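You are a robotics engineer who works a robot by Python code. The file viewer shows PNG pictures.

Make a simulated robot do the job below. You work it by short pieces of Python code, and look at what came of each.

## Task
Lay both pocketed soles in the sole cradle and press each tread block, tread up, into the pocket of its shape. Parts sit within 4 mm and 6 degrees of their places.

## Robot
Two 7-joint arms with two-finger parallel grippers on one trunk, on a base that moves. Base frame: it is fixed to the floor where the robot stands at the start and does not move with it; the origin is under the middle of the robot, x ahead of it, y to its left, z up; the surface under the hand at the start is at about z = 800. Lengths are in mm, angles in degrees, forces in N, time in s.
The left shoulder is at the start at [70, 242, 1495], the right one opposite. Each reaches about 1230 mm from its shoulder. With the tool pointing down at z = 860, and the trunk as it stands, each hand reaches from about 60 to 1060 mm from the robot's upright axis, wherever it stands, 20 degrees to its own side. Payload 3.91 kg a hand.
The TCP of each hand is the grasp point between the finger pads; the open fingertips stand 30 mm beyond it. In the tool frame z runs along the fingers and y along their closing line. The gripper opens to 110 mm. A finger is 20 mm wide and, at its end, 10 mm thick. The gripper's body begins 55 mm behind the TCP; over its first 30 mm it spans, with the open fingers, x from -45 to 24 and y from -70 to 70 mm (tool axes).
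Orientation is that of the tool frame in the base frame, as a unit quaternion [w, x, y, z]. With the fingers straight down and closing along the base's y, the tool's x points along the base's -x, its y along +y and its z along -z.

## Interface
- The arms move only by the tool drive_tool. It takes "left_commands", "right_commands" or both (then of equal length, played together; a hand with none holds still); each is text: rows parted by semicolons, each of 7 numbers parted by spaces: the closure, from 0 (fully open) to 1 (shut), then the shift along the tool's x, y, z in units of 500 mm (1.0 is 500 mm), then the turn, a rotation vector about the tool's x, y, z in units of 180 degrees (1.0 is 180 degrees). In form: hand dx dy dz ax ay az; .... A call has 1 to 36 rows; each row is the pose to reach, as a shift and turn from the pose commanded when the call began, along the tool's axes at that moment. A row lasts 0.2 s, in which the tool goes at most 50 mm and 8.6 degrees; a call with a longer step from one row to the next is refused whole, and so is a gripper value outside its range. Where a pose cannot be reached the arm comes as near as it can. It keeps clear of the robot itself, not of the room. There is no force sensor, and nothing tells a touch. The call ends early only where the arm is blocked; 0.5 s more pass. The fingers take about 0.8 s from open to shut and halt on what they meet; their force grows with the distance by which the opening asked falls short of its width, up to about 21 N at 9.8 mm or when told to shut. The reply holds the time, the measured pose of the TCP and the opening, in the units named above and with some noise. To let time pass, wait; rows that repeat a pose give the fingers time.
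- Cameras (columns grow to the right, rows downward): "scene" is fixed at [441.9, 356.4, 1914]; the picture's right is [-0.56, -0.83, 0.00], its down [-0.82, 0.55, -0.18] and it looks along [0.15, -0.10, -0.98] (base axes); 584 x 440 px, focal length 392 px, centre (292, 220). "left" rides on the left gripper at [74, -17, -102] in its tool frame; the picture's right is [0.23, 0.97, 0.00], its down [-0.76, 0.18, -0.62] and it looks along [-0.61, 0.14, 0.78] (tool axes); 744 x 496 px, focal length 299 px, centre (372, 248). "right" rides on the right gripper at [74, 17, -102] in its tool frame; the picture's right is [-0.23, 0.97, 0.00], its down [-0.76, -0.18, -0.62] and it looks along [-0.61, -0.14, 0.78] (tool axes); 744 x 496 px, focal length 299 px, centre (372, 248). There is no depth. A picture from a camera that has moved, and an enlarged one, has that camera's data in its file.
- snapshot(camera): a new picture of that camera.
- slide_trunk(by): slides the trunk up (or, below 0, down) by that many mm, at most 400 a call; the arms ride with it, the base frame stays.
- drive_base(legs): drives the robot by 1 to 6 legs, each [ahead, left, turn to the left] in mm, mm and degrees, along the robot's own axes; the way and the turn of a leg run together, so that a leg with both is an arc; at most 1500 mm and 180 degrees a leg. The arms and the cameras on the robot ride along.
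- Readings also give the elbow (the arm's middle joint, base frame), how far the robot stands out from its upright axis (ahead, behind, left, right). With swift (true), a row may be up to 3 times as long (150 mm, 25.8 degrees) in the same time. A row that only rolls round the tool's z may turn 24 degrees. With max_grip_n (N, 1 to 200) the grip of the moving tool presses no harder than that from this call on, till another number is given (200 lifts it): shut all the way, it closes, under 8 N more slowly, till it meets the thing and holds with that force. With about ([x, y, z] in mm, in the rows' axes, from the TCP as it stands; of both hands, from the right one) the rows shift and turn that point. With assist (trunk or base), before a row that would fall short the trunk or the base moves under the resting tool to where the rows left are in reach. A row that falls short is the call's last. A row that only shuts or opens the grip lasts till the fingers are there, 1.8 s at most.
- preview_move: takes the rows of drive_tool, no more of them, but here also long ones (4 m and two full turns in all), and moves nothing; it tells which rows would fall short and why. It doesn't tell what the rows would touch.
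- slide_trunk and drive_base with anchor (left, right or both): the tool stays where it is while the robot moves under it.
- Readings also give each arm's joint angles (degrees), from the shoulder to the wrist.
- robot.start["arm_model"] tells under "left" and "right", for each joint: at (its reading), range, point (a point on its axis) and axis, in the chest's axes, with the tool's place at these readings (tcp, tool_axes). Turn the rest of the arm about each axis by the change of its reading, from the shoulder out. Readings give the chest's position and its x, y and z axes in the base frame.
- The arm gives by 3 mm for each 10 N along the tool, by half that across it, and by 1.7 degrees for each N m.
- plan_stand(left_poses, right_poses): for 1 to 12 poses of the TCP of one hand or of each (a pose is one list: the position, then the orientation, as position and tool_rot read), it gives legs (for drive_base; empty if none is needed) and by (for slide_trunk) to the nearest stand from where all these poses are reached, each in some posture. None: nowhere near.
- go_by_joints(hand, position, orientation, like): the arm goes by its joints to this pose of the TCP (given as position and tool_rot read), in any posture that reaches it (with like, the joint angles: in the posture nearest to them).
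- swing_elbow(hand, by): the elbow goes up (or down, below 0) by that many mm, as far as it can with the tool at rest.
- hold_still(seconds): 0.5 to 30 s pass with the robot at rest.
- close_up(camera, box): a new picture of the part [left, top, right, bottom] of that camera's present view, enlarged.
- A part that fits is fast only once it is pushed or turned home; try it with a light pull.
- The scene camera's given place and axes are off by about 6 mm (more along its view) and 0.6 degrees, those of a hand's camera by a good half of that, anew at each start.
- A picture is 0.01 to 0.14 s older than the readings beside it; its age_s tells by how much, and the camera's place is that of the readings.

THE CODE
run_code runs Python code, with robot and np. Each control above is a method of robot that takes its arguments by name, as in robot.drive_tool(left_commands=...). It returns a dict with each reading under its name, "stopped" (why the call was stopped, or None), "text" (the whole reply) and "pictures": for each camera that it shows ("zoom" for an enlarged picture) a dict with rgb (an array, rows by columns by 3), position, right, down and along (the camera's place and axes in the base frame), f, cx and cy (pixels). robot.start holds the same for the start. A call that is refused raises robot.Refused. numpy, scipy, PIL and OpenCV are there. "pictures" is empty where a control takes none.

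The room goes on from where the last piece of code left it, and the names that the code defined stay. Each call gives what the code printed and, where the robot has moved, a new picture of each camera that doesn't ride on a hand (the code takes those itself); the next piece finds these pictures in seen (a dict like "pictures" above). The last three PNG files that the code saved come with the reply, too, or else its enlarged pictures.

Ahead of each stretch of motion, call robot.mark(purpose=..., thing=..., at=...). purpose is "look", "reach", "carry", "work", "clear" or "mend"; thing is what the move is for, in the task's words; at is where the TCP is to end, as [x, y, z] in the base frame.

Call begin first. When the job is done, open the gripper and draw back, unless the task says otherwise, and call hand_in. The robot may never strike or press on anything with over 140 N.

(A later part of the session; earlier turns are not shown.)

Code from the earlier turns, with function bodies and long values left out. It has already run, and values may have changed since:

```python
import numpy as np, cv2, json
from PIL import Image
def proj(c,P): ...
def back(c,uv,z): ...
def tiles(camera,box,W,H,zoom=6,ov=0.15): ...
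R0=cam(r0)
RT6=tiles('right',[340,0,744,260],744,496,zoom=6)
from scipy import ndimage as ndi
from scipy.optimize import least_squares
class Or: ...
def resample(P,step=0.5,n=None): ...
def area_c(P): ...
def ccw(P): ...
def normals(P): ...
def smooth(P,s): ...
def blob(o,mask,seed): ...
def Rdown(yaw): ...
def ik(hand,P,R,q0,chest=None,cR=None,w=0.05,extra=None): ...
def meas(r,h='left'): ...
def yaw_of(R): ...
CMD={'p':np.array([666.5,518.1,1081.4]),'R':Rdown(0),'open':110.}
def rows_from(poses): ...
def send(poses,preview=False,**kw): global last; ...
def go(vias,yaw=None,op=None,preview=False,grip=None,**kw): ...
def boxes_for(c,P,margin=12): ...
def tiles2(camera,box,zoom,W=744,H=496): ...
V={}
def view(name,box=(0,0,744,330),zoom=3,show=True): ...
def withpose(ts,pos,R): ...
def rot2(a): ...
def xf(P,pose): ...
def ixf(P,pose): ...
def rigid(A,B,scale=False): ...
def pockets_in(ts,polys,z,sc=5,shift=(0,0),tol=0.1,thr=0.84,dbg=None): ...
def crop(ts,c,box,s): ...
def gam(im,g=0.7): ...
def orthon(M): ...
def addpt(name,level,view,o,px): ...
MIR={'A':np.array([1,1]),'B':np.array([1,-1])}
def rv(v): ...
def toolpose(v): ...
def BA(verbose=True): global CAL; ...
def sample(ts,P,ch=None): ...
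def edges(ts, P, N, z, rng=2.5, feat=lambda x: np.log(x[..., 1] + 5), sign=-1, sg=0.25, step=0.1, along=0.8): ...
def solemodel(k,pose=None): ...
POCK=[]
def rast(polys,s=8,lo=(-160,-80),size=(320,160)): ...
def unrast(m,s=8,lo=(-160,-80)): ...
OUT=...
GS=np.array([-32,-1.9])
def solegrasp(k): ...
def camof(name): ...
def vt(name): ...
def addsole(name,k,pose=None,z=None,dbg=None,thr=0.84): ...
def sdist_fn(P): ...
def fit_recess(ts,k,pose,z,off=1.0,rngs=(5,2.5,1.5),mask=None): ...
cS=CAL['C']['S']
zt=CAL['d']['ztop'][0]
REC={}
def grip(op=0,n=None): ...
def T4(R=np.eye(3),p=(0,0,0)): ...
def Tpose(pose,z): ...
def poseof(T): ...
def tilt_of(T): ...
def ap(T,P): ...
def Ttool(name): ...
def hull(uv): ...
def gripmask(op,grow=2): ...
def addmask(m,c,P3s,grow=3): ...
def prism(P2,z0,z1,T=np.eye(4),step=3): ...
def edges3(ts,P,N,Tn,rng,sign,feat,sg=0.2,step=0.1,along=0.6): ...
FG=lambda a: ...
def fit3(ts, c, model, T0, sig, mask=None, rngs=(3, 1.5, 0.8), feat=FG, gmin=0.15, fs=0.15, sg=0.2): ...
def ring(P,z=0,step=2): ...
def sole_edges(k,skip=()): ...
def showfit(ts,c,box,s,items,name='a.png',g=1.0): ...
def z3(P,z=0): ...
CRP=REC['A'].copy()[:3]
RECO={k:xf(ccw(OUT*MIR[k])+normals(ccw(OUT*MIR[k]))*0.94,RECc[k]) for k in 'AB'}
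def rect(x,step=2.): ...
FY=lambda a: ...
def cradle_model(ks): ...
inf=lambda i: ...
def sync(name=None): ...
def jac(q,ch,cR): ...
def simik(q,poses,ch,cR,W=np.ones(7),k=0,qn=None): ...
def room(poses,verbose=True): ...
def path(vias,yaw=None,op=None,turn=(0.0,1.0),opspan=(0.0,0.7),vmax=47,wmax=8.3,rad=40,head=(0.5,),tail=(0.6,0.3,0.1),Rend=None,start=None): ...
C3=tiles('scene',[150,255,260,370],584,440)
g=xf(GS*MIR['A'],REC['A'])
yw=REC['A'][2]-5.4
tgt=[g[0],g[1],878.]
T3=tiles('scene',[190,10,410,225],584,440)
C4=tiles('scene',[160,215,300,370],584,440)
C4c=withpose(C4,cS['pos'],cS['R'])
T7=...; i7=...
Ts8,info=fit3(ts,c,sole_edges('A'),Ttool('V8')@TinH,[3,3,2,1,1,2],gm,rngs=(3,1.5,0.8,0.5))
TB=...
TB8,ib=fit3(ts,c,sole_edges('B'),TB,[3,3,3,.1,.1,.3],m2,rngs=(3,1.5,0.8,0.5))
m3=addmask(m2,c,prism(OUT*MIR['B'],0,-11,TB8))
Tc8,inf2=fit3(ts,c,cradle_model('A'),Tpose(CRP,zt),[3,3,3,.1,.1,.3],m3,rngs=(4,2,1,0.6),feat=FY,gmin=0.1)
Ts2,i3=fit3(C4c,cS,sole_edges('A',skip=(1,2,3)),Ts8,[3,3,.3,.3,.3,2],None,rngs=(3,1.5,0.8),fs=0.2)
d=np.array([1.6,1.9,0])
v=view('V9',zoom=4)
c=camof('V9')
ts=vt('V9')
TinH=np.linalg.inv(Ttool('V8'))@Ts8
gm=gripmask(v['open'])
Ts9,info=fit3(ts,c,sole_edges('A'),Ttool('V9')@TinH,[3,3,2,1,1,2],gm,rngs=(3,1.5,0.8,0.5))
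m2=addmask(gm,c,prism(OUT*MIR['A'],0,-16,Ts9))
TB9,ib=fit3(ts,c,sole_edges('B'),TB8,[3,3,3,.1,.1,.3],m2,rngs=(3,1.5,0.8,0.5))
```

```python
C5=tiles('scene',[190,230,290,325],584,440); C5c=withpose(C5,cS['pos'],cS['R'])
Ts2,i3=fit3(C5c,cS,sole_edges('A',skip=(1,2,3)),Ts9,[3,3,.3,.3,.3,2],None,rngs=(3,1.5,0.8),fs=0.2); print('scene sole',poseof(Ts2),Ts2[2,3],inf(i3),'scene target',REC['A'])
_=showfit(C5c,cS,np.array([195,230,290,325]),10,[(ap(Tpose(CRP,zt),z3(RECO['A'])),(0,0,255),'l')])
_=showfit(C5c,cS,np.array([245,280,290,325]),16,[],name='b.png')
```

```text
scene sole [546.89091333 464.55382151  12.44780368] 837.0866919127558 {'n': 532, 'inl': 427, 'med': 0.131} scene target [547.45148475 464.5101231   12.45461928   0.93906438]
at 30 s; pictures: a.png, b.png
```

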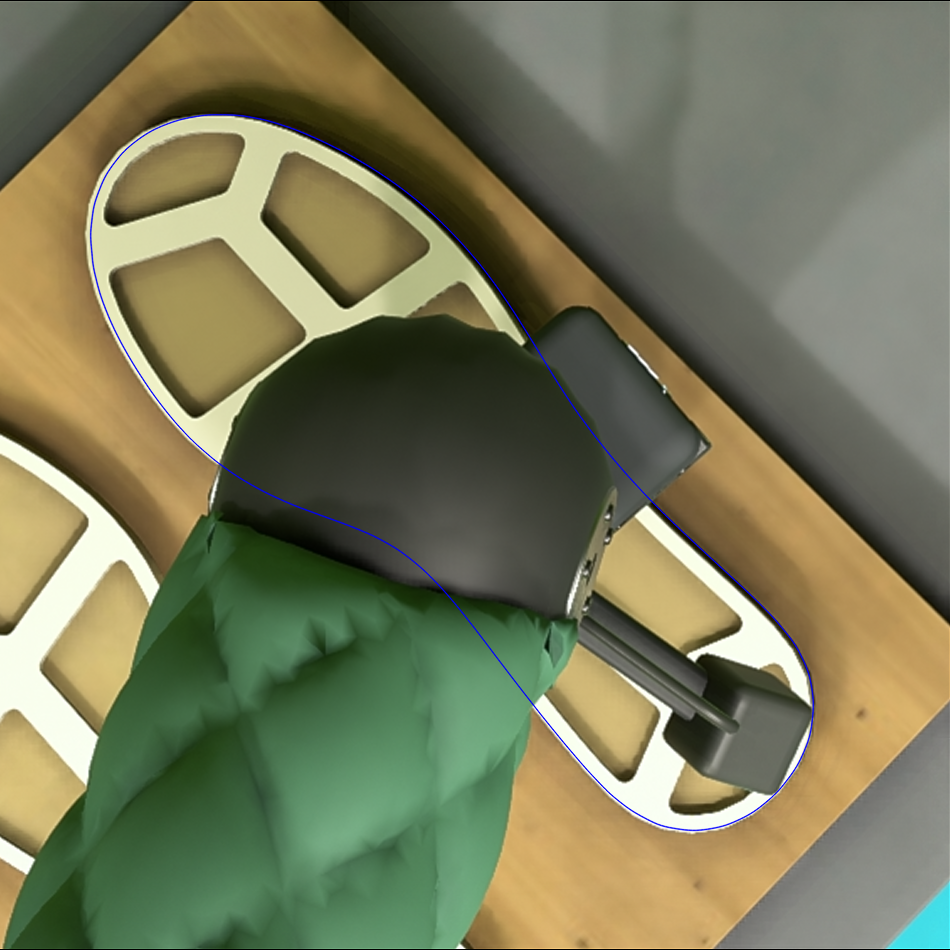

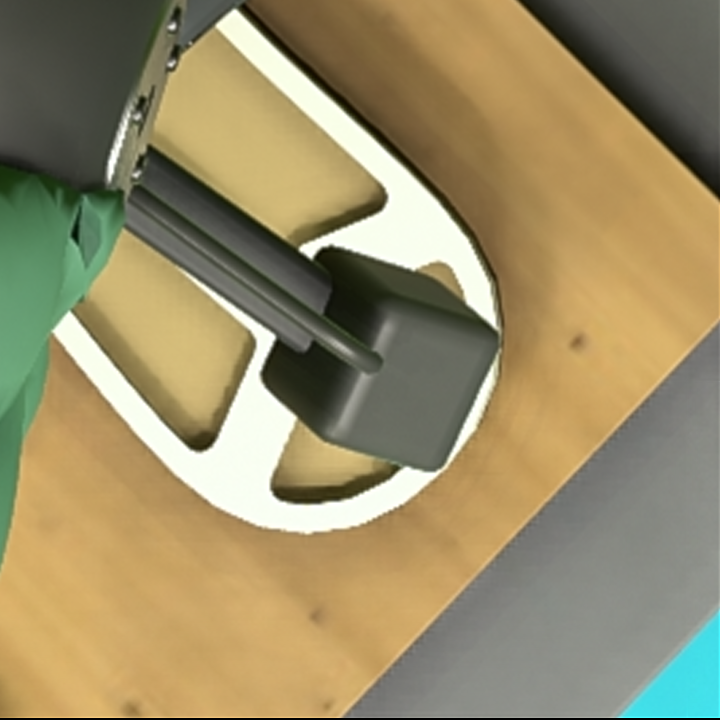

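```python
robot.mark(purpose='mend',thing='pocketed sole, heel on the rim of the cradle',at=[518.5,455.5,858.])
c=CMD['p'].copy(); d=np.array([0.85,0.1,0]); R=CMD['R'].copy()
r=send([(c+d*0.6+[0,0,3.5],R,0),(c+d+[0,0,3.5],R,0),(c+d+[0,0,1.5],R,0),(c+d,R,0)])
v=view('V10',zoom=4)
c=camof('V10'); ts=vt('V10'); gm=gripmask(v['open'])
Ts10,info=fit3(ts,c,sole_edges('A'),Ttool('V10')@TinH,[3,3,2,1,1,2],gm,rngs=(3,1.5,0.8,0.5)); print('sole',poseof(Ts10),Ts10[2,3],tilt_of(Ts10),inf(info))
m2=addmask(gm,c,prism(OUT*MIR['A'],0,-16,Ts10))
TB10,ib=fit3(ts,c,sole_edges('B'),TB8,[3,3,3,.1,.1,.3],m2,rngs=(3,1.5,0.8,0.5)); print('hand B',poseof(TB10),TB10[2,3],tilt_of(TB10),inf(ib))
print('offset by hand',poseof(Ts10)-(REC['A'][:3]+poseof(TB10)-poseof(TB)),Ts10[2,3]-TB10[2,3])
print('tool move by vision',(Ttool('V10')[:3,3]-TB10[:3,3])-(Ttool('V8')[:3,3]-TB8[:3,3]))
```

```text
t 30.9 rows 4 stopped None | pos [518.8 457.1 858.9] err [-0.3 -0.7  0.6] yaw 7.57 roterr [ 0.24 -0.1  -0.13] open 56.7 | q [-13.1, 74.5, -39.1, 122.8, 42.2, -59.7, 58.0] elbow [229.8, 757.0, 1326.5]
sole [548.97057945 465.84688125  12.47931389] 834.7537459535424 [-0.10742238 -0.41761101] {'n': 642, 'inl': 574, 'med': 0.098}
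hand B [522.30060087 583.87017194  11.76820935] 835.3372230364206 [-0.03947599 -0.13036261] {'n': 753, 'inl': 707, 'med': 0.075}
offset by hand [1.06503967 1.27157706 0.03586073] -0.5834770828781757
tool move by vision [  2.64658984   3.15565033 -19.37241397]
at 31 s; pictures: scene, v.png
```

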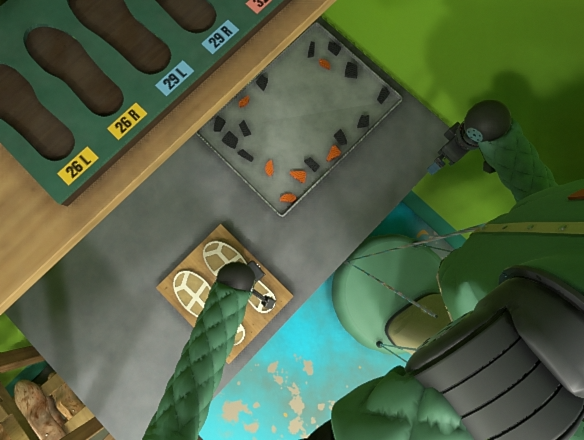

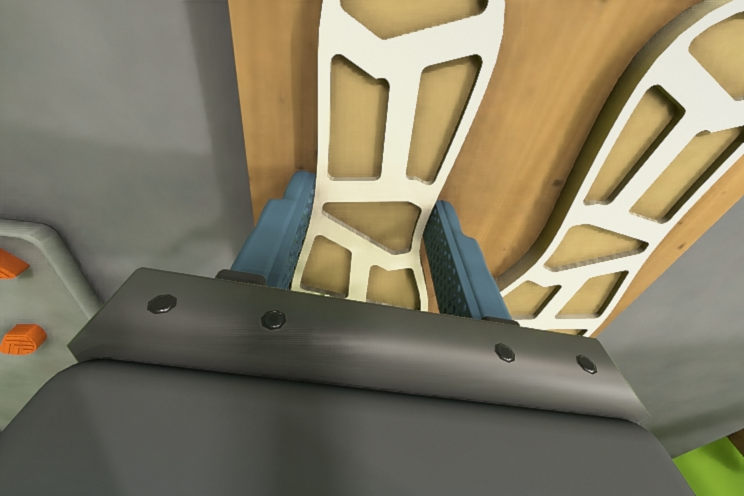

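```python
views=[('V3','B',Tpose(CAL['d']['pB'],819.3),76,[]),('V3','A',Tpose(CAL['d']['pA'],819.3),76,[]),('V7','A',Tpose(CAL['d']['pA'],819.3),72,[]),('V2','B',Tpose(CAL['d']['pB'],819.3),84,[]),('V2','A',Tpose(CAL['d']['pA'],819.3),84,[]),
       ('V1','A',Tpose(CAL['d']['pA'],819.3),84,[]),('V1','B',Tpose(CAL['d']['pB'],819.3),84,[]),('V6','B',TB,72,[]),('V8','B',TB8,57,[Ts8]),('V10','A',Ts10,57,[]),('V10','B',TB10,57,[Ts10]),('R0','A',Tpose(CAL['d']['pA'],819.3),None,[]),('R0','B',Tpose(CAL['d']['pB'],819.3),None,[])]
for rep in range(2):
    offs=[[] for _ in range(10)]
    for j,(n,k,T0_,op,occ) in enumerate(views):
        c=camof(n); ts=vt(n)
        if op: m=gripmask(op)
        else:
            m=np.zeros((992,1488),np.uint8); cv2.fillPoly(m,[np.array([(478,155),(510,152),(640,270),(520,300),(478,210)])*2],1)
        for T in occ: m=addmask(m,c,prism(OUT*MIR['A'],0,-16,T))
        T,i_=fit3(ts,c,sole_edges(k),T0_,[2,2,.5,.1,.1,1],m,rngs=(1.5,0.8,0.5)); views[j]=(n,k,T,op,occ)
        if rep==1: print(n,k,poseof(T).round(2),T[2,3].round(2),tilt_of(T).round(2),inf(i_))
        cc=ap(np.linalg.inv(T),c['pos'])
        for i,P in enumerate(POCK+[OUT]):
            N=normals(P)*MIR[k]; Pm=z3(P*MIR[k]); N=z3(N); Tn=np.c_[-N[:,1],N[:,0],N[:,2]]; dv=Pm-cc; s=(dv*N).sum(1)/np.abs(dv[:,2])
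            ok=((s<0.0)|(s>0.3)) if i<9 else s>0
            W=ap(T,Pm); uv=proj(c,W); ok&=(uv[:,0]>3)&(uv[:,0]<741)&(uv[:,1]>3)&(uv[:,1]<327); ok&=m[np.clip((uv[:,1]*2).astype(int),0,991),np.clip((uv[:,0]*2).astype(int),0,1487)]==0
            o,g=edges3(ts,W,N@T[:3,:3].T,Tn@T[:3,:3].T,0.9,np.full(len(P),1. if i<9 else -1.),FG,along=0.3); offs[i].append(np.where(ok&(g>0.15),o,np.nan))
    new=[]
    for i,P in enumerate(POCK+[OUT]):
        o=np.nanmedian(offs[i],0); ok=~np.isnan(o); o=np.interp(np.arange(len(o)),np.where(ok)[0],o[ok],period=len(o)); o=smooth(ndi.median_filter(o,5,mode='wrap'),1.2)
        new.append(resample(P+normals(P)*o[:,None],0.5 if i<9 else 1.0)); print(i,'%.2f %.2f %.2f'%(ok.mean(),o.mean(),np.abs(o).max()),end=' | ')
    POCK=new[:9];OUT=new[9]; print()
T3c=withpose(T3,cS['pos'],cS['R'])
Ob=Or(T3c,630,1060,-220,320,817,3.3); im=gam(Ob.im,0.6); Image.fromarray(im).save('a.png')
```

```text
0 1.00 -0.18 0.40 | 1 1.00 -0.14 0.32 | 2 1.00 -0.16 0.41 | 3 1.00 -0.17 0.26 | 4 1.00 -0.14 0.24 | 5 1.00 -0.14 0.23 | 6 1.00 -0.16 0.34 | 7 1.00 -0.15 0.32 | 8 1.00 -0.22 0.40 | 9 1.00 0.04 0.27 | 
V3 B [818.2    7.81 -79.04] 819.08 [-0.03 -0.09] {'n': 699, 'inl': 697, 'med': 0.019}
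V3 A [925.58  57.43 -78.97] 819.27 [-0.01 -0.06] {'n': 624, 'inl': 624, 'med': 0.011}
V7 A [925.85  58.34 -78.88] 819.14 [-0.07 -0.01] {'n': 710, 'inl': 710, 'med': 0.023}
V2 B [818.19   7.92 -78.96] 819.51 [ 0.04 -0.05] {'n': 1255, 'inl': 1251, 'med': 0.028}
V2 A [925.69  57.6  -78.86] 819.43 [-0.02 -0.11] {'n': 1058, 'inl': 1056, 'med': 0.026}
V1 A [925.54  57.59 -78.87] 819.37 [-0.   -0.03] {'n': 1322, 'inl': 1316, 'med': 0.031}
V1 B [818.06   7.88 -78.96] 819.31 [ 0.01 -0.12] {'n': 890, 'inl': 890, 'med': 0.035}
V6 B [523.27 583.25  11.75] 834.5 [-0.02 -0.14] {'n': 699, 'inl': 699, 'med': 0.017}
V8 B [523.16 583.82  11.83] 834.58 [-0.14 -0.15] {'n': 874, 'inl': 874, 'med': 0.016}
V10 A [548.96 465.82  12.47] 834.73 [-0.09 -0.36] {'n': 637, 'inl': 633, 'med': 0.019}
V10 B [522.47 583.98  11.84] 835.19 [0.03 0.04] {'n': 744, 'inl': 744, 'med': 0.021}
R0 A [925.6   57.55 -78.79] 819.41 [ 0.04 -0.09] {'n': 1144, 'inl': 1144, 'med': 0.017}
R0 B [818.17   7.85 -78.93] 819.21 [ 0.06 -0.09] {'n': 1002, 'inl': 1002, 'med': 0.019}
0 1.00 -0.03 0.15 | 1 1.00 -0.02 0.06 | 2 1.00 0.00 0.03 | 3 1.00 -0.01 0.03 | 4 1.00 -0.01 0.05 | 5 1.00 -0.02 0.07 | 6 1.00 -0.02 0.06 | 7 1.00 -0.01 0.05 | 8 1.00 0.00 0.06 | 9 1.00 0.01 0.08 |
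at 31 s; pictures: a.png
```

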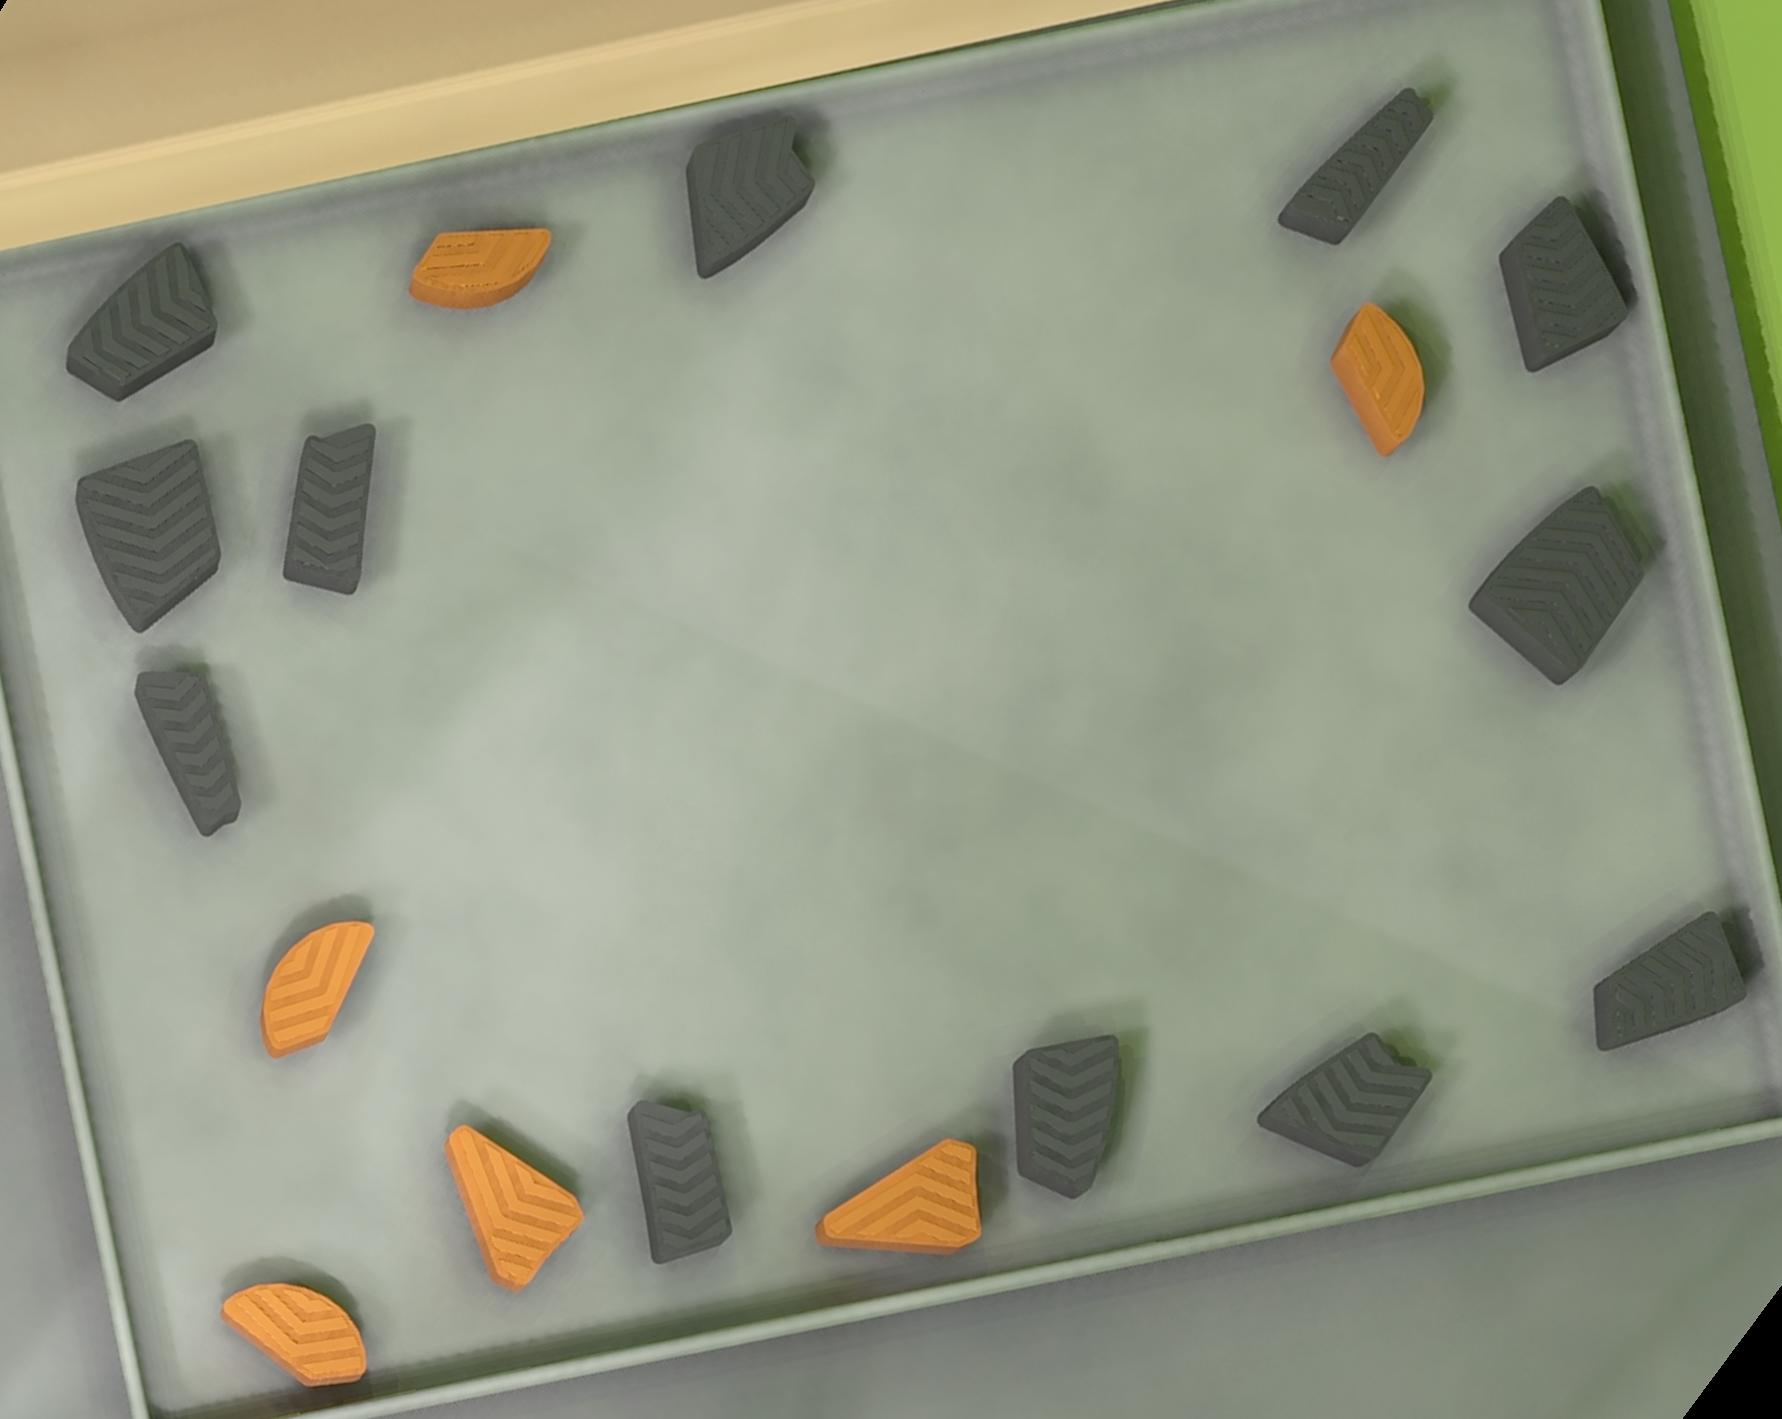

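```python
def offset_poly(P,d,s=16):
    lo=P.min(0)-5; size=np.ceil(P.max(0)+5-lo).astype(int); m=rast([P],s,lo,size)
    dt=np.where(m>0,ndi.distance_transform_edt(m)-.5,-(ndi.distance_transform_edt(1-m)-.5))/s
    Q=unrast(dt>-d,s,lo); Q=Q+normals(Q)*0.0
    f=sdist_fn(P); Q=Q+normals(Q)*np.median(d-f(Q)); return resample(Q,0.5)
PC=[area_c(P)[1] for P in POCK]
def mkblocks(cl):
    B={}
    for i in range(9):
        Q=offset_poly(POCK[i]-PC[i],-cl)
        for k in 'AB': B[k+str(i)]=ccw(Q*MIR[k])
    return B
BL=mkblocks(1.0)
Ob=Or(T3c,630,1060,-220,320,817,4); im=Ob.im.astype(float)
org=(im[...,0]-im[...,2])/(im.sum(-1)+1)>0.33; blk=cv2.GaussianBlur(im[...,1],(0,0),1)<50
seeds=[(140,320),(150,530),(330,510),(190,750),(480,265),(745,190),(1355,170),(1380,375),(1560,285),(1555,590),(1670,985),(1350,1100),(1065,1110),(915,1205),(680,1180),(510,1205),(315,985),(300,1330)]
seeds=[np.array([1060-(r+.5)/3.3,320-(c+.5)/3.3]) for c,r in seeds]
def sil(P2,pose,z0,z1,c,zo):
    W=xf(P2,pose); cp=c['pos']; return [cp[:2]+(W-cp[:2])*(cp[2]-zo)/(cp[2]-z) for z in np.linspace(z0,z1,8)]
res=[]
for j,sd_ in enumerate(seeds):
    c_,r_=np.round(Ob.p(sd_)).astype(int); iso=org[r_,c_]; m=ndi.binary_opening(ndi.binary_closing(org if iso else blk,iterations=2),iterations=5)
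    Q=blob(Ob,m,sd_); A,cq=area_c(Q); s=4; lo=cq-45; M_=rast([Q],s,lo,(90,90))>0; sc=[]
    for nm,P in BL.items():
        if (int(nm[1]) in(0,3,8))!=iso: continue
        best=(0,)
        shift=np.mean([area_c(p)[1] for p in sil(P,np.r_[cq,0],803.3,817,cS,817)],0)-cq
        for a in np.arange(0,360,4.):
            po=np.r_[cq-shift,a]; S_=rast(sil(P[::3],po,803.3,817,cS,817)[::2]+sil(P[::3],po,803.3,817,cS,817)[-1:],s,lo,(90,90))>0; iou=(S_&M_).sum()/(S_|M_).sum()
            if iou>best[0]: best=(iou,nm,po)
        sc.append(best)
    sc.sort(key=lambda b:-b[0]); res.append((Q,sc)); print(j,cq.round(),round(A),[(b[1],round(b[0],3),b[2][2]) for b in sc[:3]])
im=gam(Ob.im,0.6).copy()
for Q,sc in res:
    Ob.draw(im,xf(BL[sc[0][1]],sc[0][2]),(255,0,0)); Ob.draw(im,Q,(0,0,255)); cv2.putText(im,sc[0][1],tuple(int(x) for x in Ob.p(sc[0][2][:2])+[-25,10]),0,1.2,(255,255,255),2)
Image.fromarray(im).resize((1620,1290)).save('a.png')
```

```text
0 [961. 275.] 1334 [('A7', np.float64(0.948), np.float64(124.0)), ('B7', np.float64(0.866), np.float64(324.0)), ('B5', np.float64(0.864), np.float64(304.0))]
1 [904. 275.] 1353 [('A4', np.float64(0.832), np.float64(28.0)), ('B4', np.float64(0.815), np.float64(120.0)), ('B5', np.float64(0.786), np.float64(268.0))]
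2 [910. 219.] 831 [('B2', np.float64(0.782), np.float64(176.0)), ('A2', np.float64(0.772), np.float64(348.0)), ('B5', np.float64(0.752), np.float64(168.0))]
3 [831. 261.] 152 [('B1', np.float64(0.179), np.float64(144.0)), ('A1', np.float64(0.177), np.float64(144.0)), ('B2', np.float64(0.159), np.float64(348.0))]
4 [979. 175.] 781 [('A8', np.float64(0.96), np.float64(212.0)), ('B8', np.float64(0.874), np.float64(172.0)), ('B0', np.float64(0.782), np.float64(28.0))]
5 [1004.   94.] 1401 [('A4', np.float64(0.87), np.float64(104.0)), ('B4', np.float64(0.834), np.float64(204.0)), ('A7', np.float64(0.796), np.float64(308.0))]
6 [1008.  -92.] 932 [('A1', np.float64(0.954), np.float64(320.0)), ('B1', np.float64(0.86), np.float64(316.0)), ('B2', np.float64(0.779), np.float64(148.0))]
7 [946. -99.] 843 [('B8', np.float64(0.961), np.float64(272.0)), ('A8', np.float64(0.875), np.float64(308.0)), ('A0', np.float64(0.803), np.float64(92.0))]
8 [ 975. -155.] 1540 [('B7', np.float64(0.858), np.float64(12.0)), ('B5', np.float64(0.83), np.float64(188.0)), ('B6', np.float64(0.826), np.float64(20.0))]
9 [ 884. -156.] 1972 [('B6', np.float64(0.882), np.float64(316.0)), ('A6', np.float64(0.859), np.float64(324.0)), ('A7', np.float64(0.677), np.float64(340.0))]
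10 [ 763. -189.] 1339 [('A7', np.float64(0.87), np.float64(112.0)), ('B7', np.float64(0.859), np.float64(120.0)), ('A5', np.float64(0.838), np.float64(300.0))]
11 [726. -89.] 1219 [('B4', np.float64(0.932), np.float64(148.0)), ('A4', np.float64(0.839), np.float64(244.0)), ('B7', np.float64(0.79), np.float64(308.0))]
12 [723.  -4.] 1348 [('B7', np.float64(0.91), np.float64(180.0)), ('A7', np.float64(0.84), np.float64(180.0)), ('B5', np.float64(0.838), np.float64(0.0))]
13 [695.  43.] 1140 [('B3', np.float64(0.963), np.float64(4.0)), ('A3', np.float64(0.897), np.float64(204.0)), ('A0', np.float64(0.725), np.float64(4.0))]
Traceback (most recent call last):
  File "code39", line 24, in <module>
    Q=blob(Ob,m,sd_); A,cq=area_c(Q); s=4; lo=cq-45; M_=rast([Q],s,lo,(90,90))>0; sc=[]
                           ~~~~~~^^^
  File "code9", line 7, in area_c
    x,y=P[:,0],P[:,1];x2,y2=np.roll(x,-1),np.roll(y,-1);c=x*y2-x2*y;A=c.sum()/2
        ~^^^^^
TypeError: 'NoneType' object is not subscriptable
at 31 s; pictures: none, as the robot has not moved
```

```python
im=Ob.im.astype(float); Lm=cv2.GaussianBlur(im.mean(-1),(0,0),1.0); res=[]
for j,sd_ in enumerate(seeds):
    c_,r_=np.round(Ob.p(sd_)).astype(int); iso=org[r_,c_]
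    thr=np.percentile(Lm[r_-24:r_+24,c_-24:c_+24],90)*1.22
    m=ndi.binary_opening(ndi.binary_closing(org if iso else Lm<thr,iterations=2),iterations=6)
    Q=blob(Ob,m,sd_); A,cq=area_c(Q); s=4; lo=cq-45; M_=rast([Q],s,lo,(90,90))>0; sc=[]
    for nm,P in BL.items():
        if (int(nm[1]) in(0,3,8))!=iso: continue
        best=(0,); shift=np.mean([area_c(p)[1] for p in sil(P,np.r_[cq,0],803.3,817,cS,817)],0)-cq
        for a in np.arange(0,360,3.):
            po=np.r_[cq-shift,a]; L_=sil(P[::3],po,803.3,817,cS,817); S_=rast(L_[::2]+L_[-1:],s,lo,(90,90))>0; iou=(S_&M_).sum()/(S_|M_).sum()
            if iou>best[0]: best=(iou,nm,po)
        sc.append(best)
    sc.sort(key=lambda b:-b[0]); res.append((Q,sc)); print(j,cq.round(),round(A),' '.join('%s %.3f %d;'%(b[1],b[0],b[2][2]) for b in sc[:3]))
print(sorted(sc[0][1] for Q,sc in res))
im=gam(Ob.im,0.6).copy()
for Q,sc in res:
    Ob.draw(im,xf(BL[sc[0][1]],sc[0][2]),(255,0,0)); Ob.draw(im,Q,(0,0,255)); cv2.putText(im,sc[0][1],tuple(int(x) for x in Ob.p(sc[0][2][:2])+[-25,10]),0,1.2,(255,255,255),2)
Image.fromarray(im).resize((1620,1290)).save('a.png')
```

```text
0 [962. 275.] 1357 A7 0.936 123; B7 0.858 324; B5 0.857 303;
1 [900. 274.] 1749 B6 0.957 189; A6 0.862 204; A7 0.703 210;
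2 [905. 220.] 1064 B2 0.961 174; A2 0.908 351; A7 0.851 345;
3 [835. 262.] 1025 B1 0.890 201; A1 0.857 204; A2 0.831 12;
4 [979. 175.] 780 A8 0.965 210; B8 0.876 174; B0 0.783 27;
5 [1004.   93.] 1441 A4 0.856 102; B4 0.815 207; A7 0.803 306;
6 [1008.  -92.] 921 A1 0.941 321; B1 0.863 315; B2 0.771 147;
7 [946. -99.] 843 B8 0.977 270; A8 0.875 309; A0 0.801 93;
8 [ 975. -155.] 1508 B7 0.867 12; B5 0.840 192; B4 0.837 210;
9 [ 884. -156.] 1961 B6 0.880 315; A6 0.863 324; A7 0.682 336;
10 [ 763. -189.] 1321 A7 0.872 111; B7 0.860 120; A5 0.844 300;
11 [727. -90.] 1291 B4 0.882 150; A4 0.830 246; B7 0.816 312;
12 [723.  -5.] 1446 B7 0.860 177; B6 0.816 183; A7 0.797 177;
13 [695.  43.] 1140 B3 0.961 3; A3 0.897 204; A0 0.724 6;
14 [704. 114.] 1239 A2 0.872 189; B2 0.860 15; B7 0.859 21;
15 [695. 165.] 1140 A3 0.960 138; B3 0.864 297; B0 0.755 135;
16 [761. 225.] 843 A0 0.961 225; B0 0.881 243; A8 0.760 249;
17 [656. 229.] 921 B0 0.942 162; A0 0.877 141; A3 0.777 168;
['A0', 'A1', 'A2', 'A3', 'A4', 'A7', 'A7', 'A8', 'B0', 'B1', 'B2', 'B3', 'B4', 'B6', 'B6', 'B7', 'B7', 'B8']
at 31 s; pictures: a.png
```

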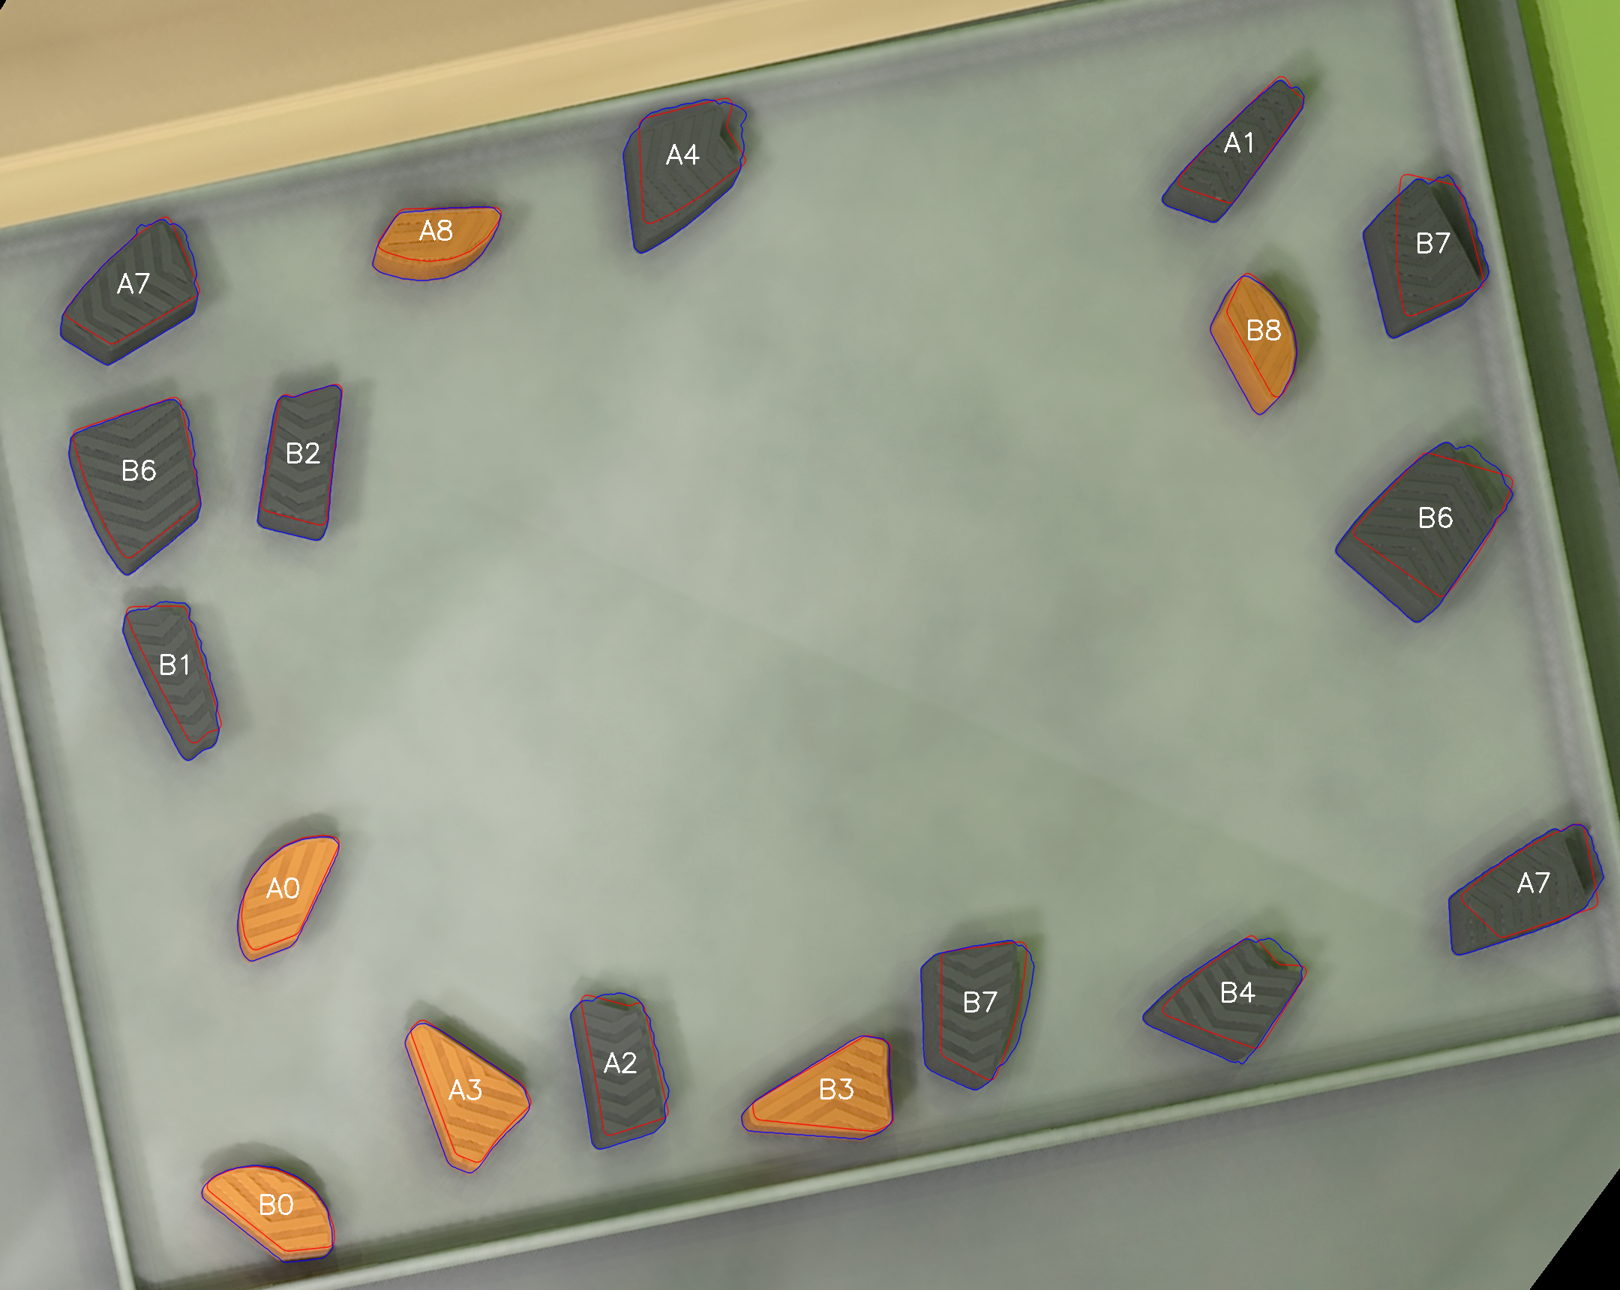

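```python
a=crop(V['V3']['t'],V['V3']['c'],[40,0,240,250],3.6); b=crop(V['V7']['t'],V['V7']['c'],[470,0,690,290],900/290)
Image.fromarray(gam(np.hstack([a[:899],b[:899]]),0.6)).save('a.png')
a=crop(V['V1']['t'],V['V1']['c'],[365,0,555,290],4); b=crop(RT6,R0,[320,110,460,270],1160/160)
Image.fromarray(gam(np.hstack([a[:1159],b[:1159]]),0.6)).save('b.png')
```

```text
at 31 s; pictures: a.png, b.png
```

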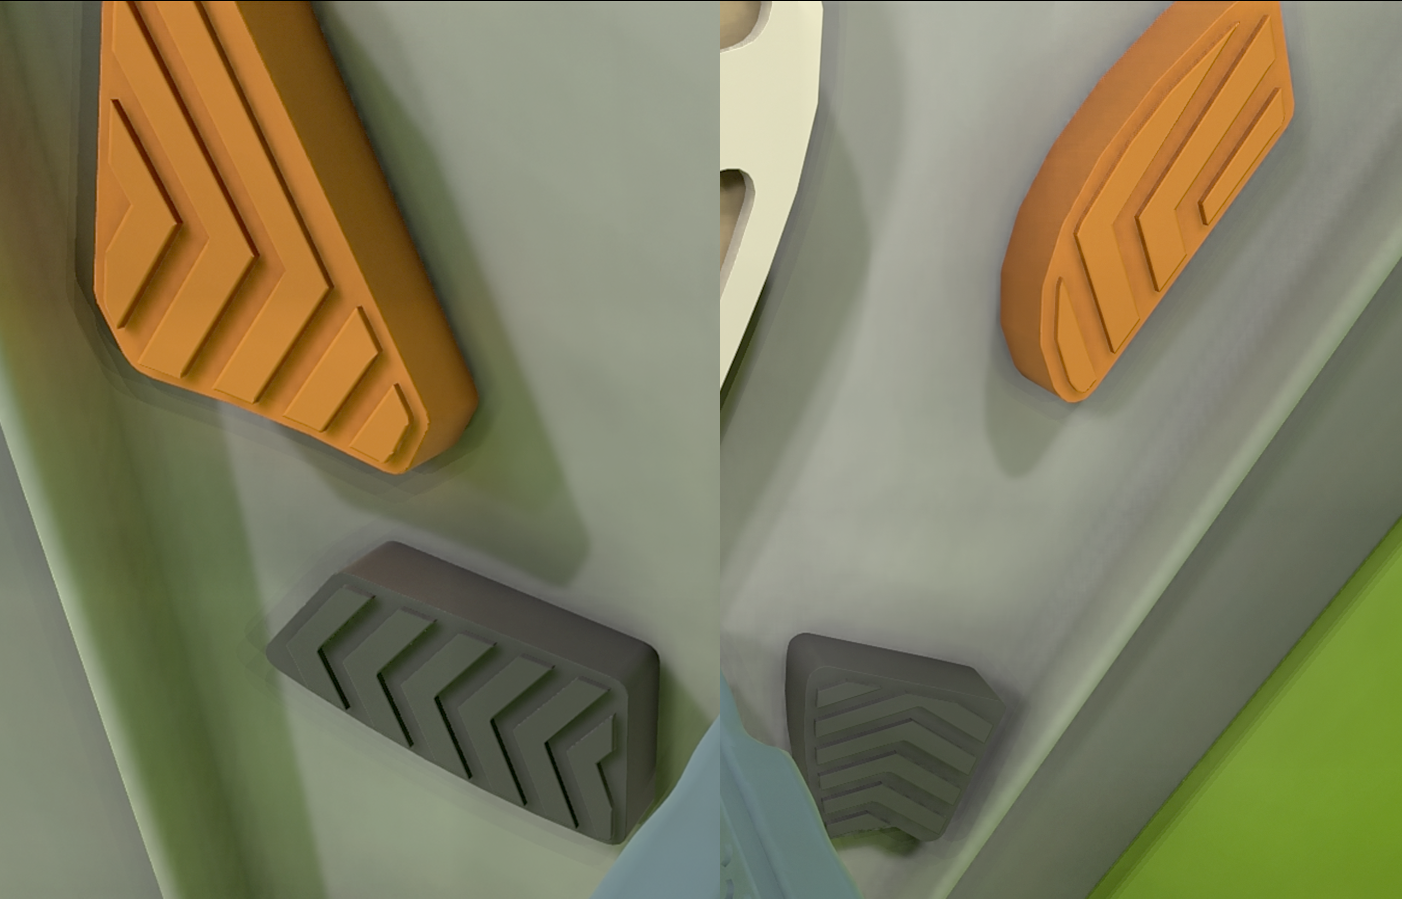

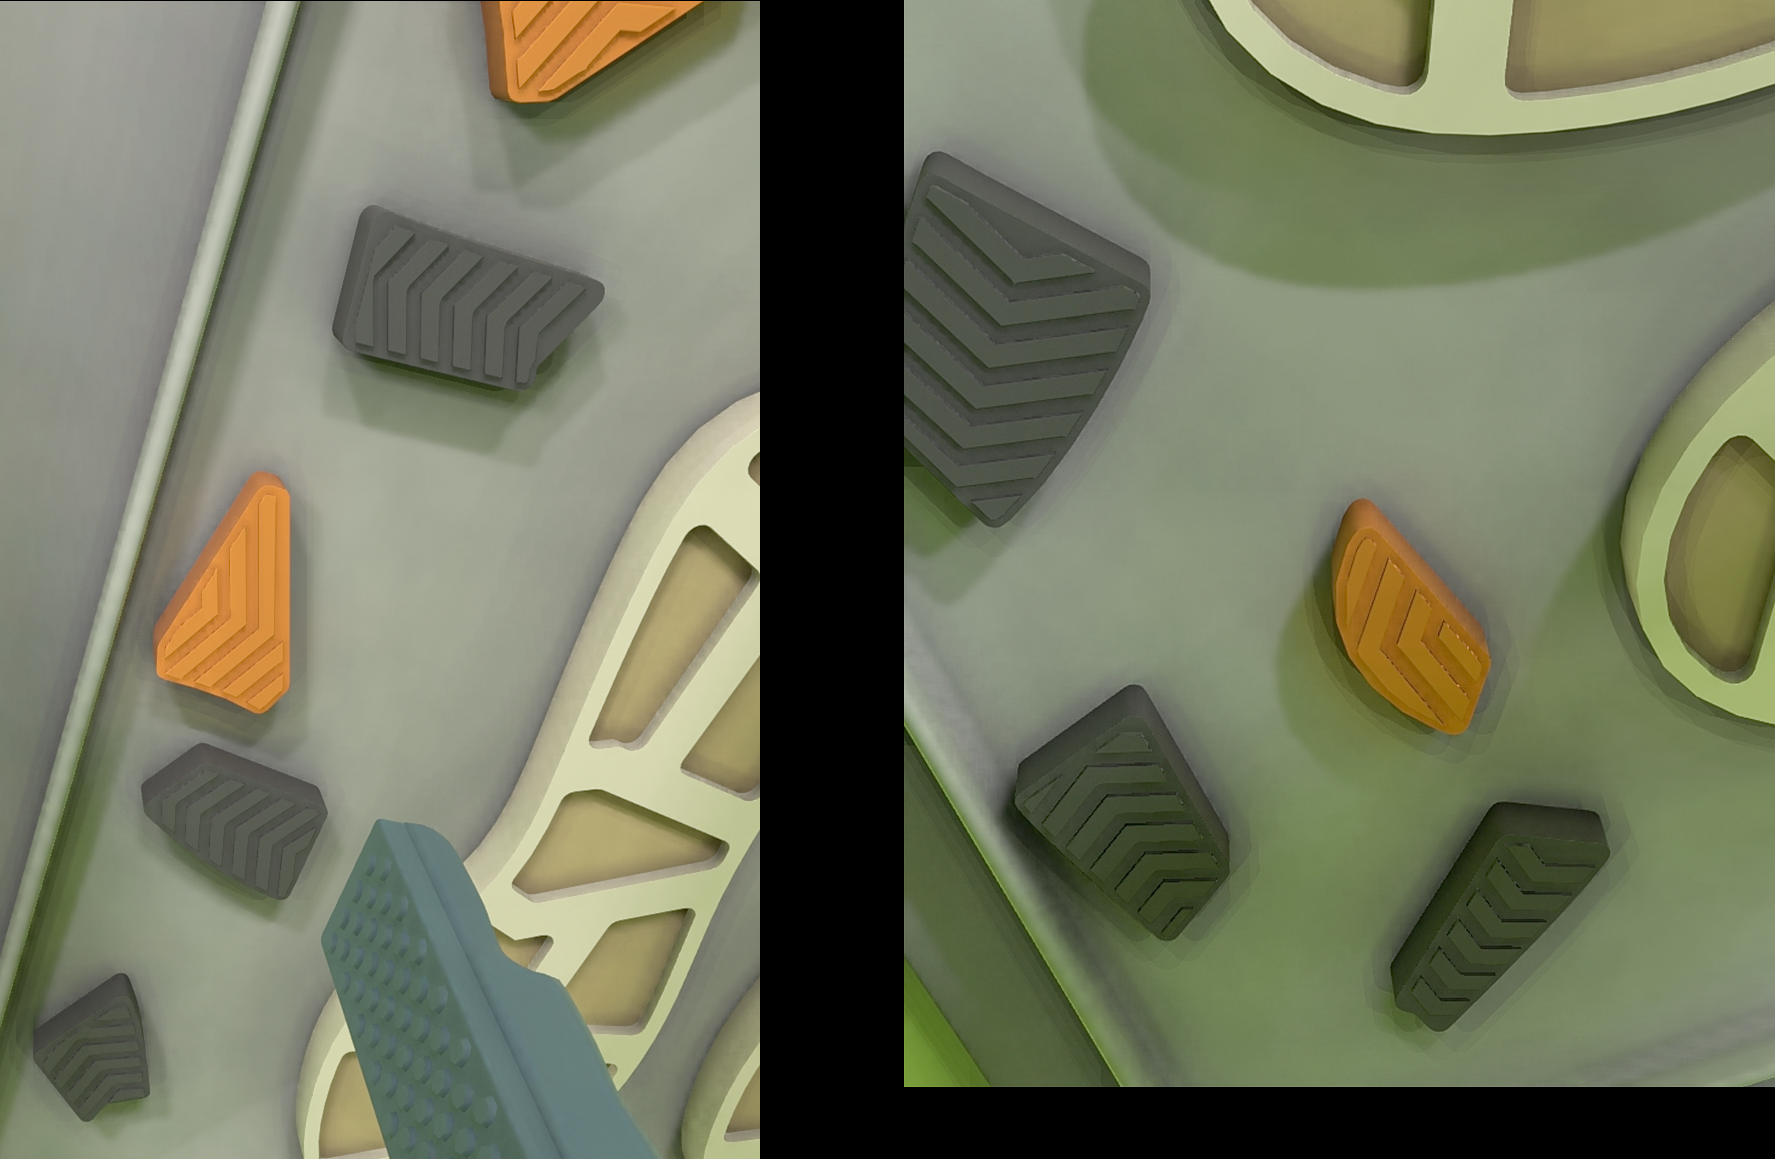

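```python
FO=lambda a:-(a[...,0]-a[...,1])/(a[...,0]+a[...,1]+10)*4   # rises from orange to background
FK=lambda a:np.log(a.mean(-1)+8)
def bfeat(nm): return FO if int(nm[1]) in(0,3,8) else FK
def vmask(n): 
    if n in('S','R0'): return None
    return gripmask(V[n]['open'],grow=4)
def multi(nm,pose,names,free=True,x0=None):
    P0=BL[nm]; N0=normals(P0); P0,N0=P0[::2],N0[::2]; x=np.r_[pose,0,816.5,803.3] if x0 is None else np.r_[pose,x0]
    for rg in(2.5,1.5,0.8,0.6):
        D=[]
        for n in names:
            c=camof(n); ts=T3c if n=='S' else vt(n); W=xf(P0+N0*x[3],x[:3]); N=N0@rot2(x[2]).T; dv=W-c['pos'][:2]; s=(dv*N).sum(1)/(c['pos'][2]-815); top=s>0
            P=np.c_[W,np.where(top,x[4],x[5])]; uv=proj(c,P); ok=np.abs(s)>0.03; m=vmask(n)
            if m is not None: ok&=(uv[:,0]>3)&(uv[:,0]<741)&(uv[:,1]>3)&(uv[:,1]<327)&(m[np.clip((uv[:,1]*2).astype(int),0,991),np.clip((uv[:,0]*2).astype(int),0,1487)]==0)
            if ok.sum()<3: continue
            Tn=z3(np.c_[-N[:,1],N[:,0]]); o,g=edges3(ts,P[ok],z3(N)[ok],Tn[ok],rg,np.ones(ok.sum()),bfeat(nm)); E=P[ok]+z3(N)[ok]*o[:,None]; gd=g>0.12
            D.append((c['pos'],E[gd],np.where(ok)[0][gd],top[ok][gd],ok.sum()))
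        def f(x):
            W=xf(P0+N0*x[3],x[:3]); N=N0@rot2(x[2]).T; out=[]
            for cp,E,ix,top,_ in D:
                z=np.where(top,x[4],x[5]); Ez=cp[:2]+(E[:,:2]-cp[:2])*((cp[2]-z)/(cp[2]-E[:,2]))[:,None]; out.append(((Ez-W[ix])*N[ix]).sum(1))
            return np.concatenate(out)
        if free: x=least_squares(f,x,loss='cauchy',f_scale=max(0.15,rg/5)).x
        else: x[:3]=least_squares(lambda y:f(np.r_[y,x[3:]]),x[:3],loss='cauchy',f_scale=max(0.15,rg/5)).x
    r=f(x); return x,(np.abs(r)<0.3).sum()/sum(d[4] for d in D),np.median(np.abs(r))
for j,nm,names in[(13,'B3',['V1','V2','V3']),(4,'A8',['V2','V7','R0']),(12,'B7',['V1','V2','V3']),(5,'A4',['V1','V2','V3','V7']),(7,'B8',['V2','R0','S']),(15,'A3',['L0','S']),(16,'A0',['L0','S'])]:
    po=[b for b in res[j][1] if b[1]==nm][0][2]; x,fr,md=multi(nm,po,names); print(nm,x.round(2),round(fr,2),round(md,3))
```

```text
B3 [6.9619e+02 4.1290e+01 4.5600e+00 6.0000e-01 8.1396e+02 8.0328e+02] 0.97 0.093
A8 [9.8341e+02 1.7400e+02 2.1191e+02 3.0000e-01 8.1403e+02 8.0262e+02] 0.93 0.1
B7 [ 7.2524e+02 -5.5000e+00  1.7989e+02  5.5000e-01  8.1351e+02  8.0322e+02] 0.94 0.053
A4 [1.00644e+03 9.26300e+01 1.06110e+02 5.00000e-01 8.16560e+02 8.02980e+02] 0.63 0.133
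B8 [ 9.4933e+02 -1.0167e+02  2.6931e+02  5.6000e-01  8.1461e+02  8.0347e+02] 0.92 0.092
A3 [695.67 163.83 137.7    0.93 813.9  804.05] 0.97 0.042
A0 [7.6318e+02 2.2445e+02 2.2452e+02 4.4000e-01 8.1460e+02 8.0364e+02] 0.81 0.055
at 31 s; pictures: none, as the robot has not moved
```

```python
np.set_printoptions(suppress=True,linewidth=200)
BL=mkblocks(0.45); BP={}; ZT,ZB=814.2,803.3
for j,(Q,sc) in enumerate(res):
    out=[]; cands=[(b[1],b[2]) for b in sc[:3]]
    if j in(8,9,10):
        cands=[(nm,np.r_[sc[0][2][:2]+[0,1],a]) for nm in {8:('A5','B5','B7'),9:('A6','B6'),10:('A5','B5','A7')}[j] for a in {8:(5,15,25,35,190),9:(305,315,325),10:(110,120,280,290,300)}[j]]
    for nm,po in cands:
        po=po.copy(); po[:2]=back(cS,proj(cS,np.r_[po[:2],810.1]),808.7)[:2]
        for rep in range(2):
            x,fr,md=multi(nm,po,['S'],free=False,x0=[0,ZT,ZB]); po=x[:3]
        out.append((fr,nm,x[:3],md))
    out.sort(key=lambda b:-b[0]); o2=[b for b in out if b[1]!=out[0][1]][0]
    print(j,out[0][1],out[0][2].round(1),'inl %.2f med %.2f'%(out[0][0],out[0][3]),'| next',o2[1],'%.2f'%o2[0]); BP[out[0][1]]=out[0][2]
print(len(BP),sorted(BP))
Ob=Or(T3c,630,1060,-220,320,ZT,3.3); im=gam(Ob.im,0.6).copy()
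for nm,po in BP.items():
    Ob.draw(im,xf(BL[nm],po),(255,0,0)); cv2.putText(im,nm,tuple(int(x) for x in Ob.p(po[:2])+[-25,10]),0,1.0,(255,255,255),2)
Image.fromarray(im).save('a.png')
```

```text
0 B7 [964.  275.7 325. ] inl 0.54 med 0.08 | next A7 0.53
1 B6 [902.3 273.4 190.1] inl 0.63 med 0.14 | next A6 0.32
2 B2 [908.9 218.9 175.1] inl 0.54 med 0.12 | next A2 0.44
3 B1 [837.3 261.3 199.7] inl 0.60 med 0.06 | next A1 0.60
4 A8 [983.3 173.6 211.7] inl 1.00 med 0.14 | next B8 0.45
5 A4 [1006.2   92.5  106.2] inl 0.57 med 0.03 | next B4 0.41
6 A1 [1012.4  -95.2  319.5] inl 0.73 med 0.06 | next B1 0.66
7 B8 [ 949.4 -101.8  269.4] inl 0.66 med 0.19 | next A8 0.45
8 B5 [ 978.6 -155.7    0.2] inl 0.56 med 0.11 | next B7 0.53
9 A6 [ 886.  -156.8  328.3] inl 0.55 med 0.10 | next B6 0.47
10 A5 [ 763.9 -189.6  301.6] inl 0.66 med 0.04 | next A7 0.58
11 B4 [728.5 -91.6 147.5] inl 0.67 med 0.08 | next A4 0.52
12 B7 [725.3  -5.6 179.8] inl 0.65 med 0.06 | next B6 0.27
13 A3 [695.1  42.2 203.4] inl 0.62 med 0.05 | next A0 0.50
14 A2 [704.  112.4 188.9] inl 0.73 med 0.06 | next B2 0.65
15 A3 [696.2 164.2 137.7] inl 0.78 med 0.13 | next B3 0.61
16 A0 [763.5 224.5 225.1] inl 0.97 med 0.08 | next B0 0.58
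17 B0 [658.4 228.4 163. ] inl 0.84 med 0.07 | next A0 0.44
16 ['A0', 'A1', 'A2', 'A3', 'A4', 'A5', 'A6', 'A8', 'B0', 'B1', 'B2', 'B4', 'B5', 'B6', 'B7', 'B8']
at 31 s; pictures: a.png
```

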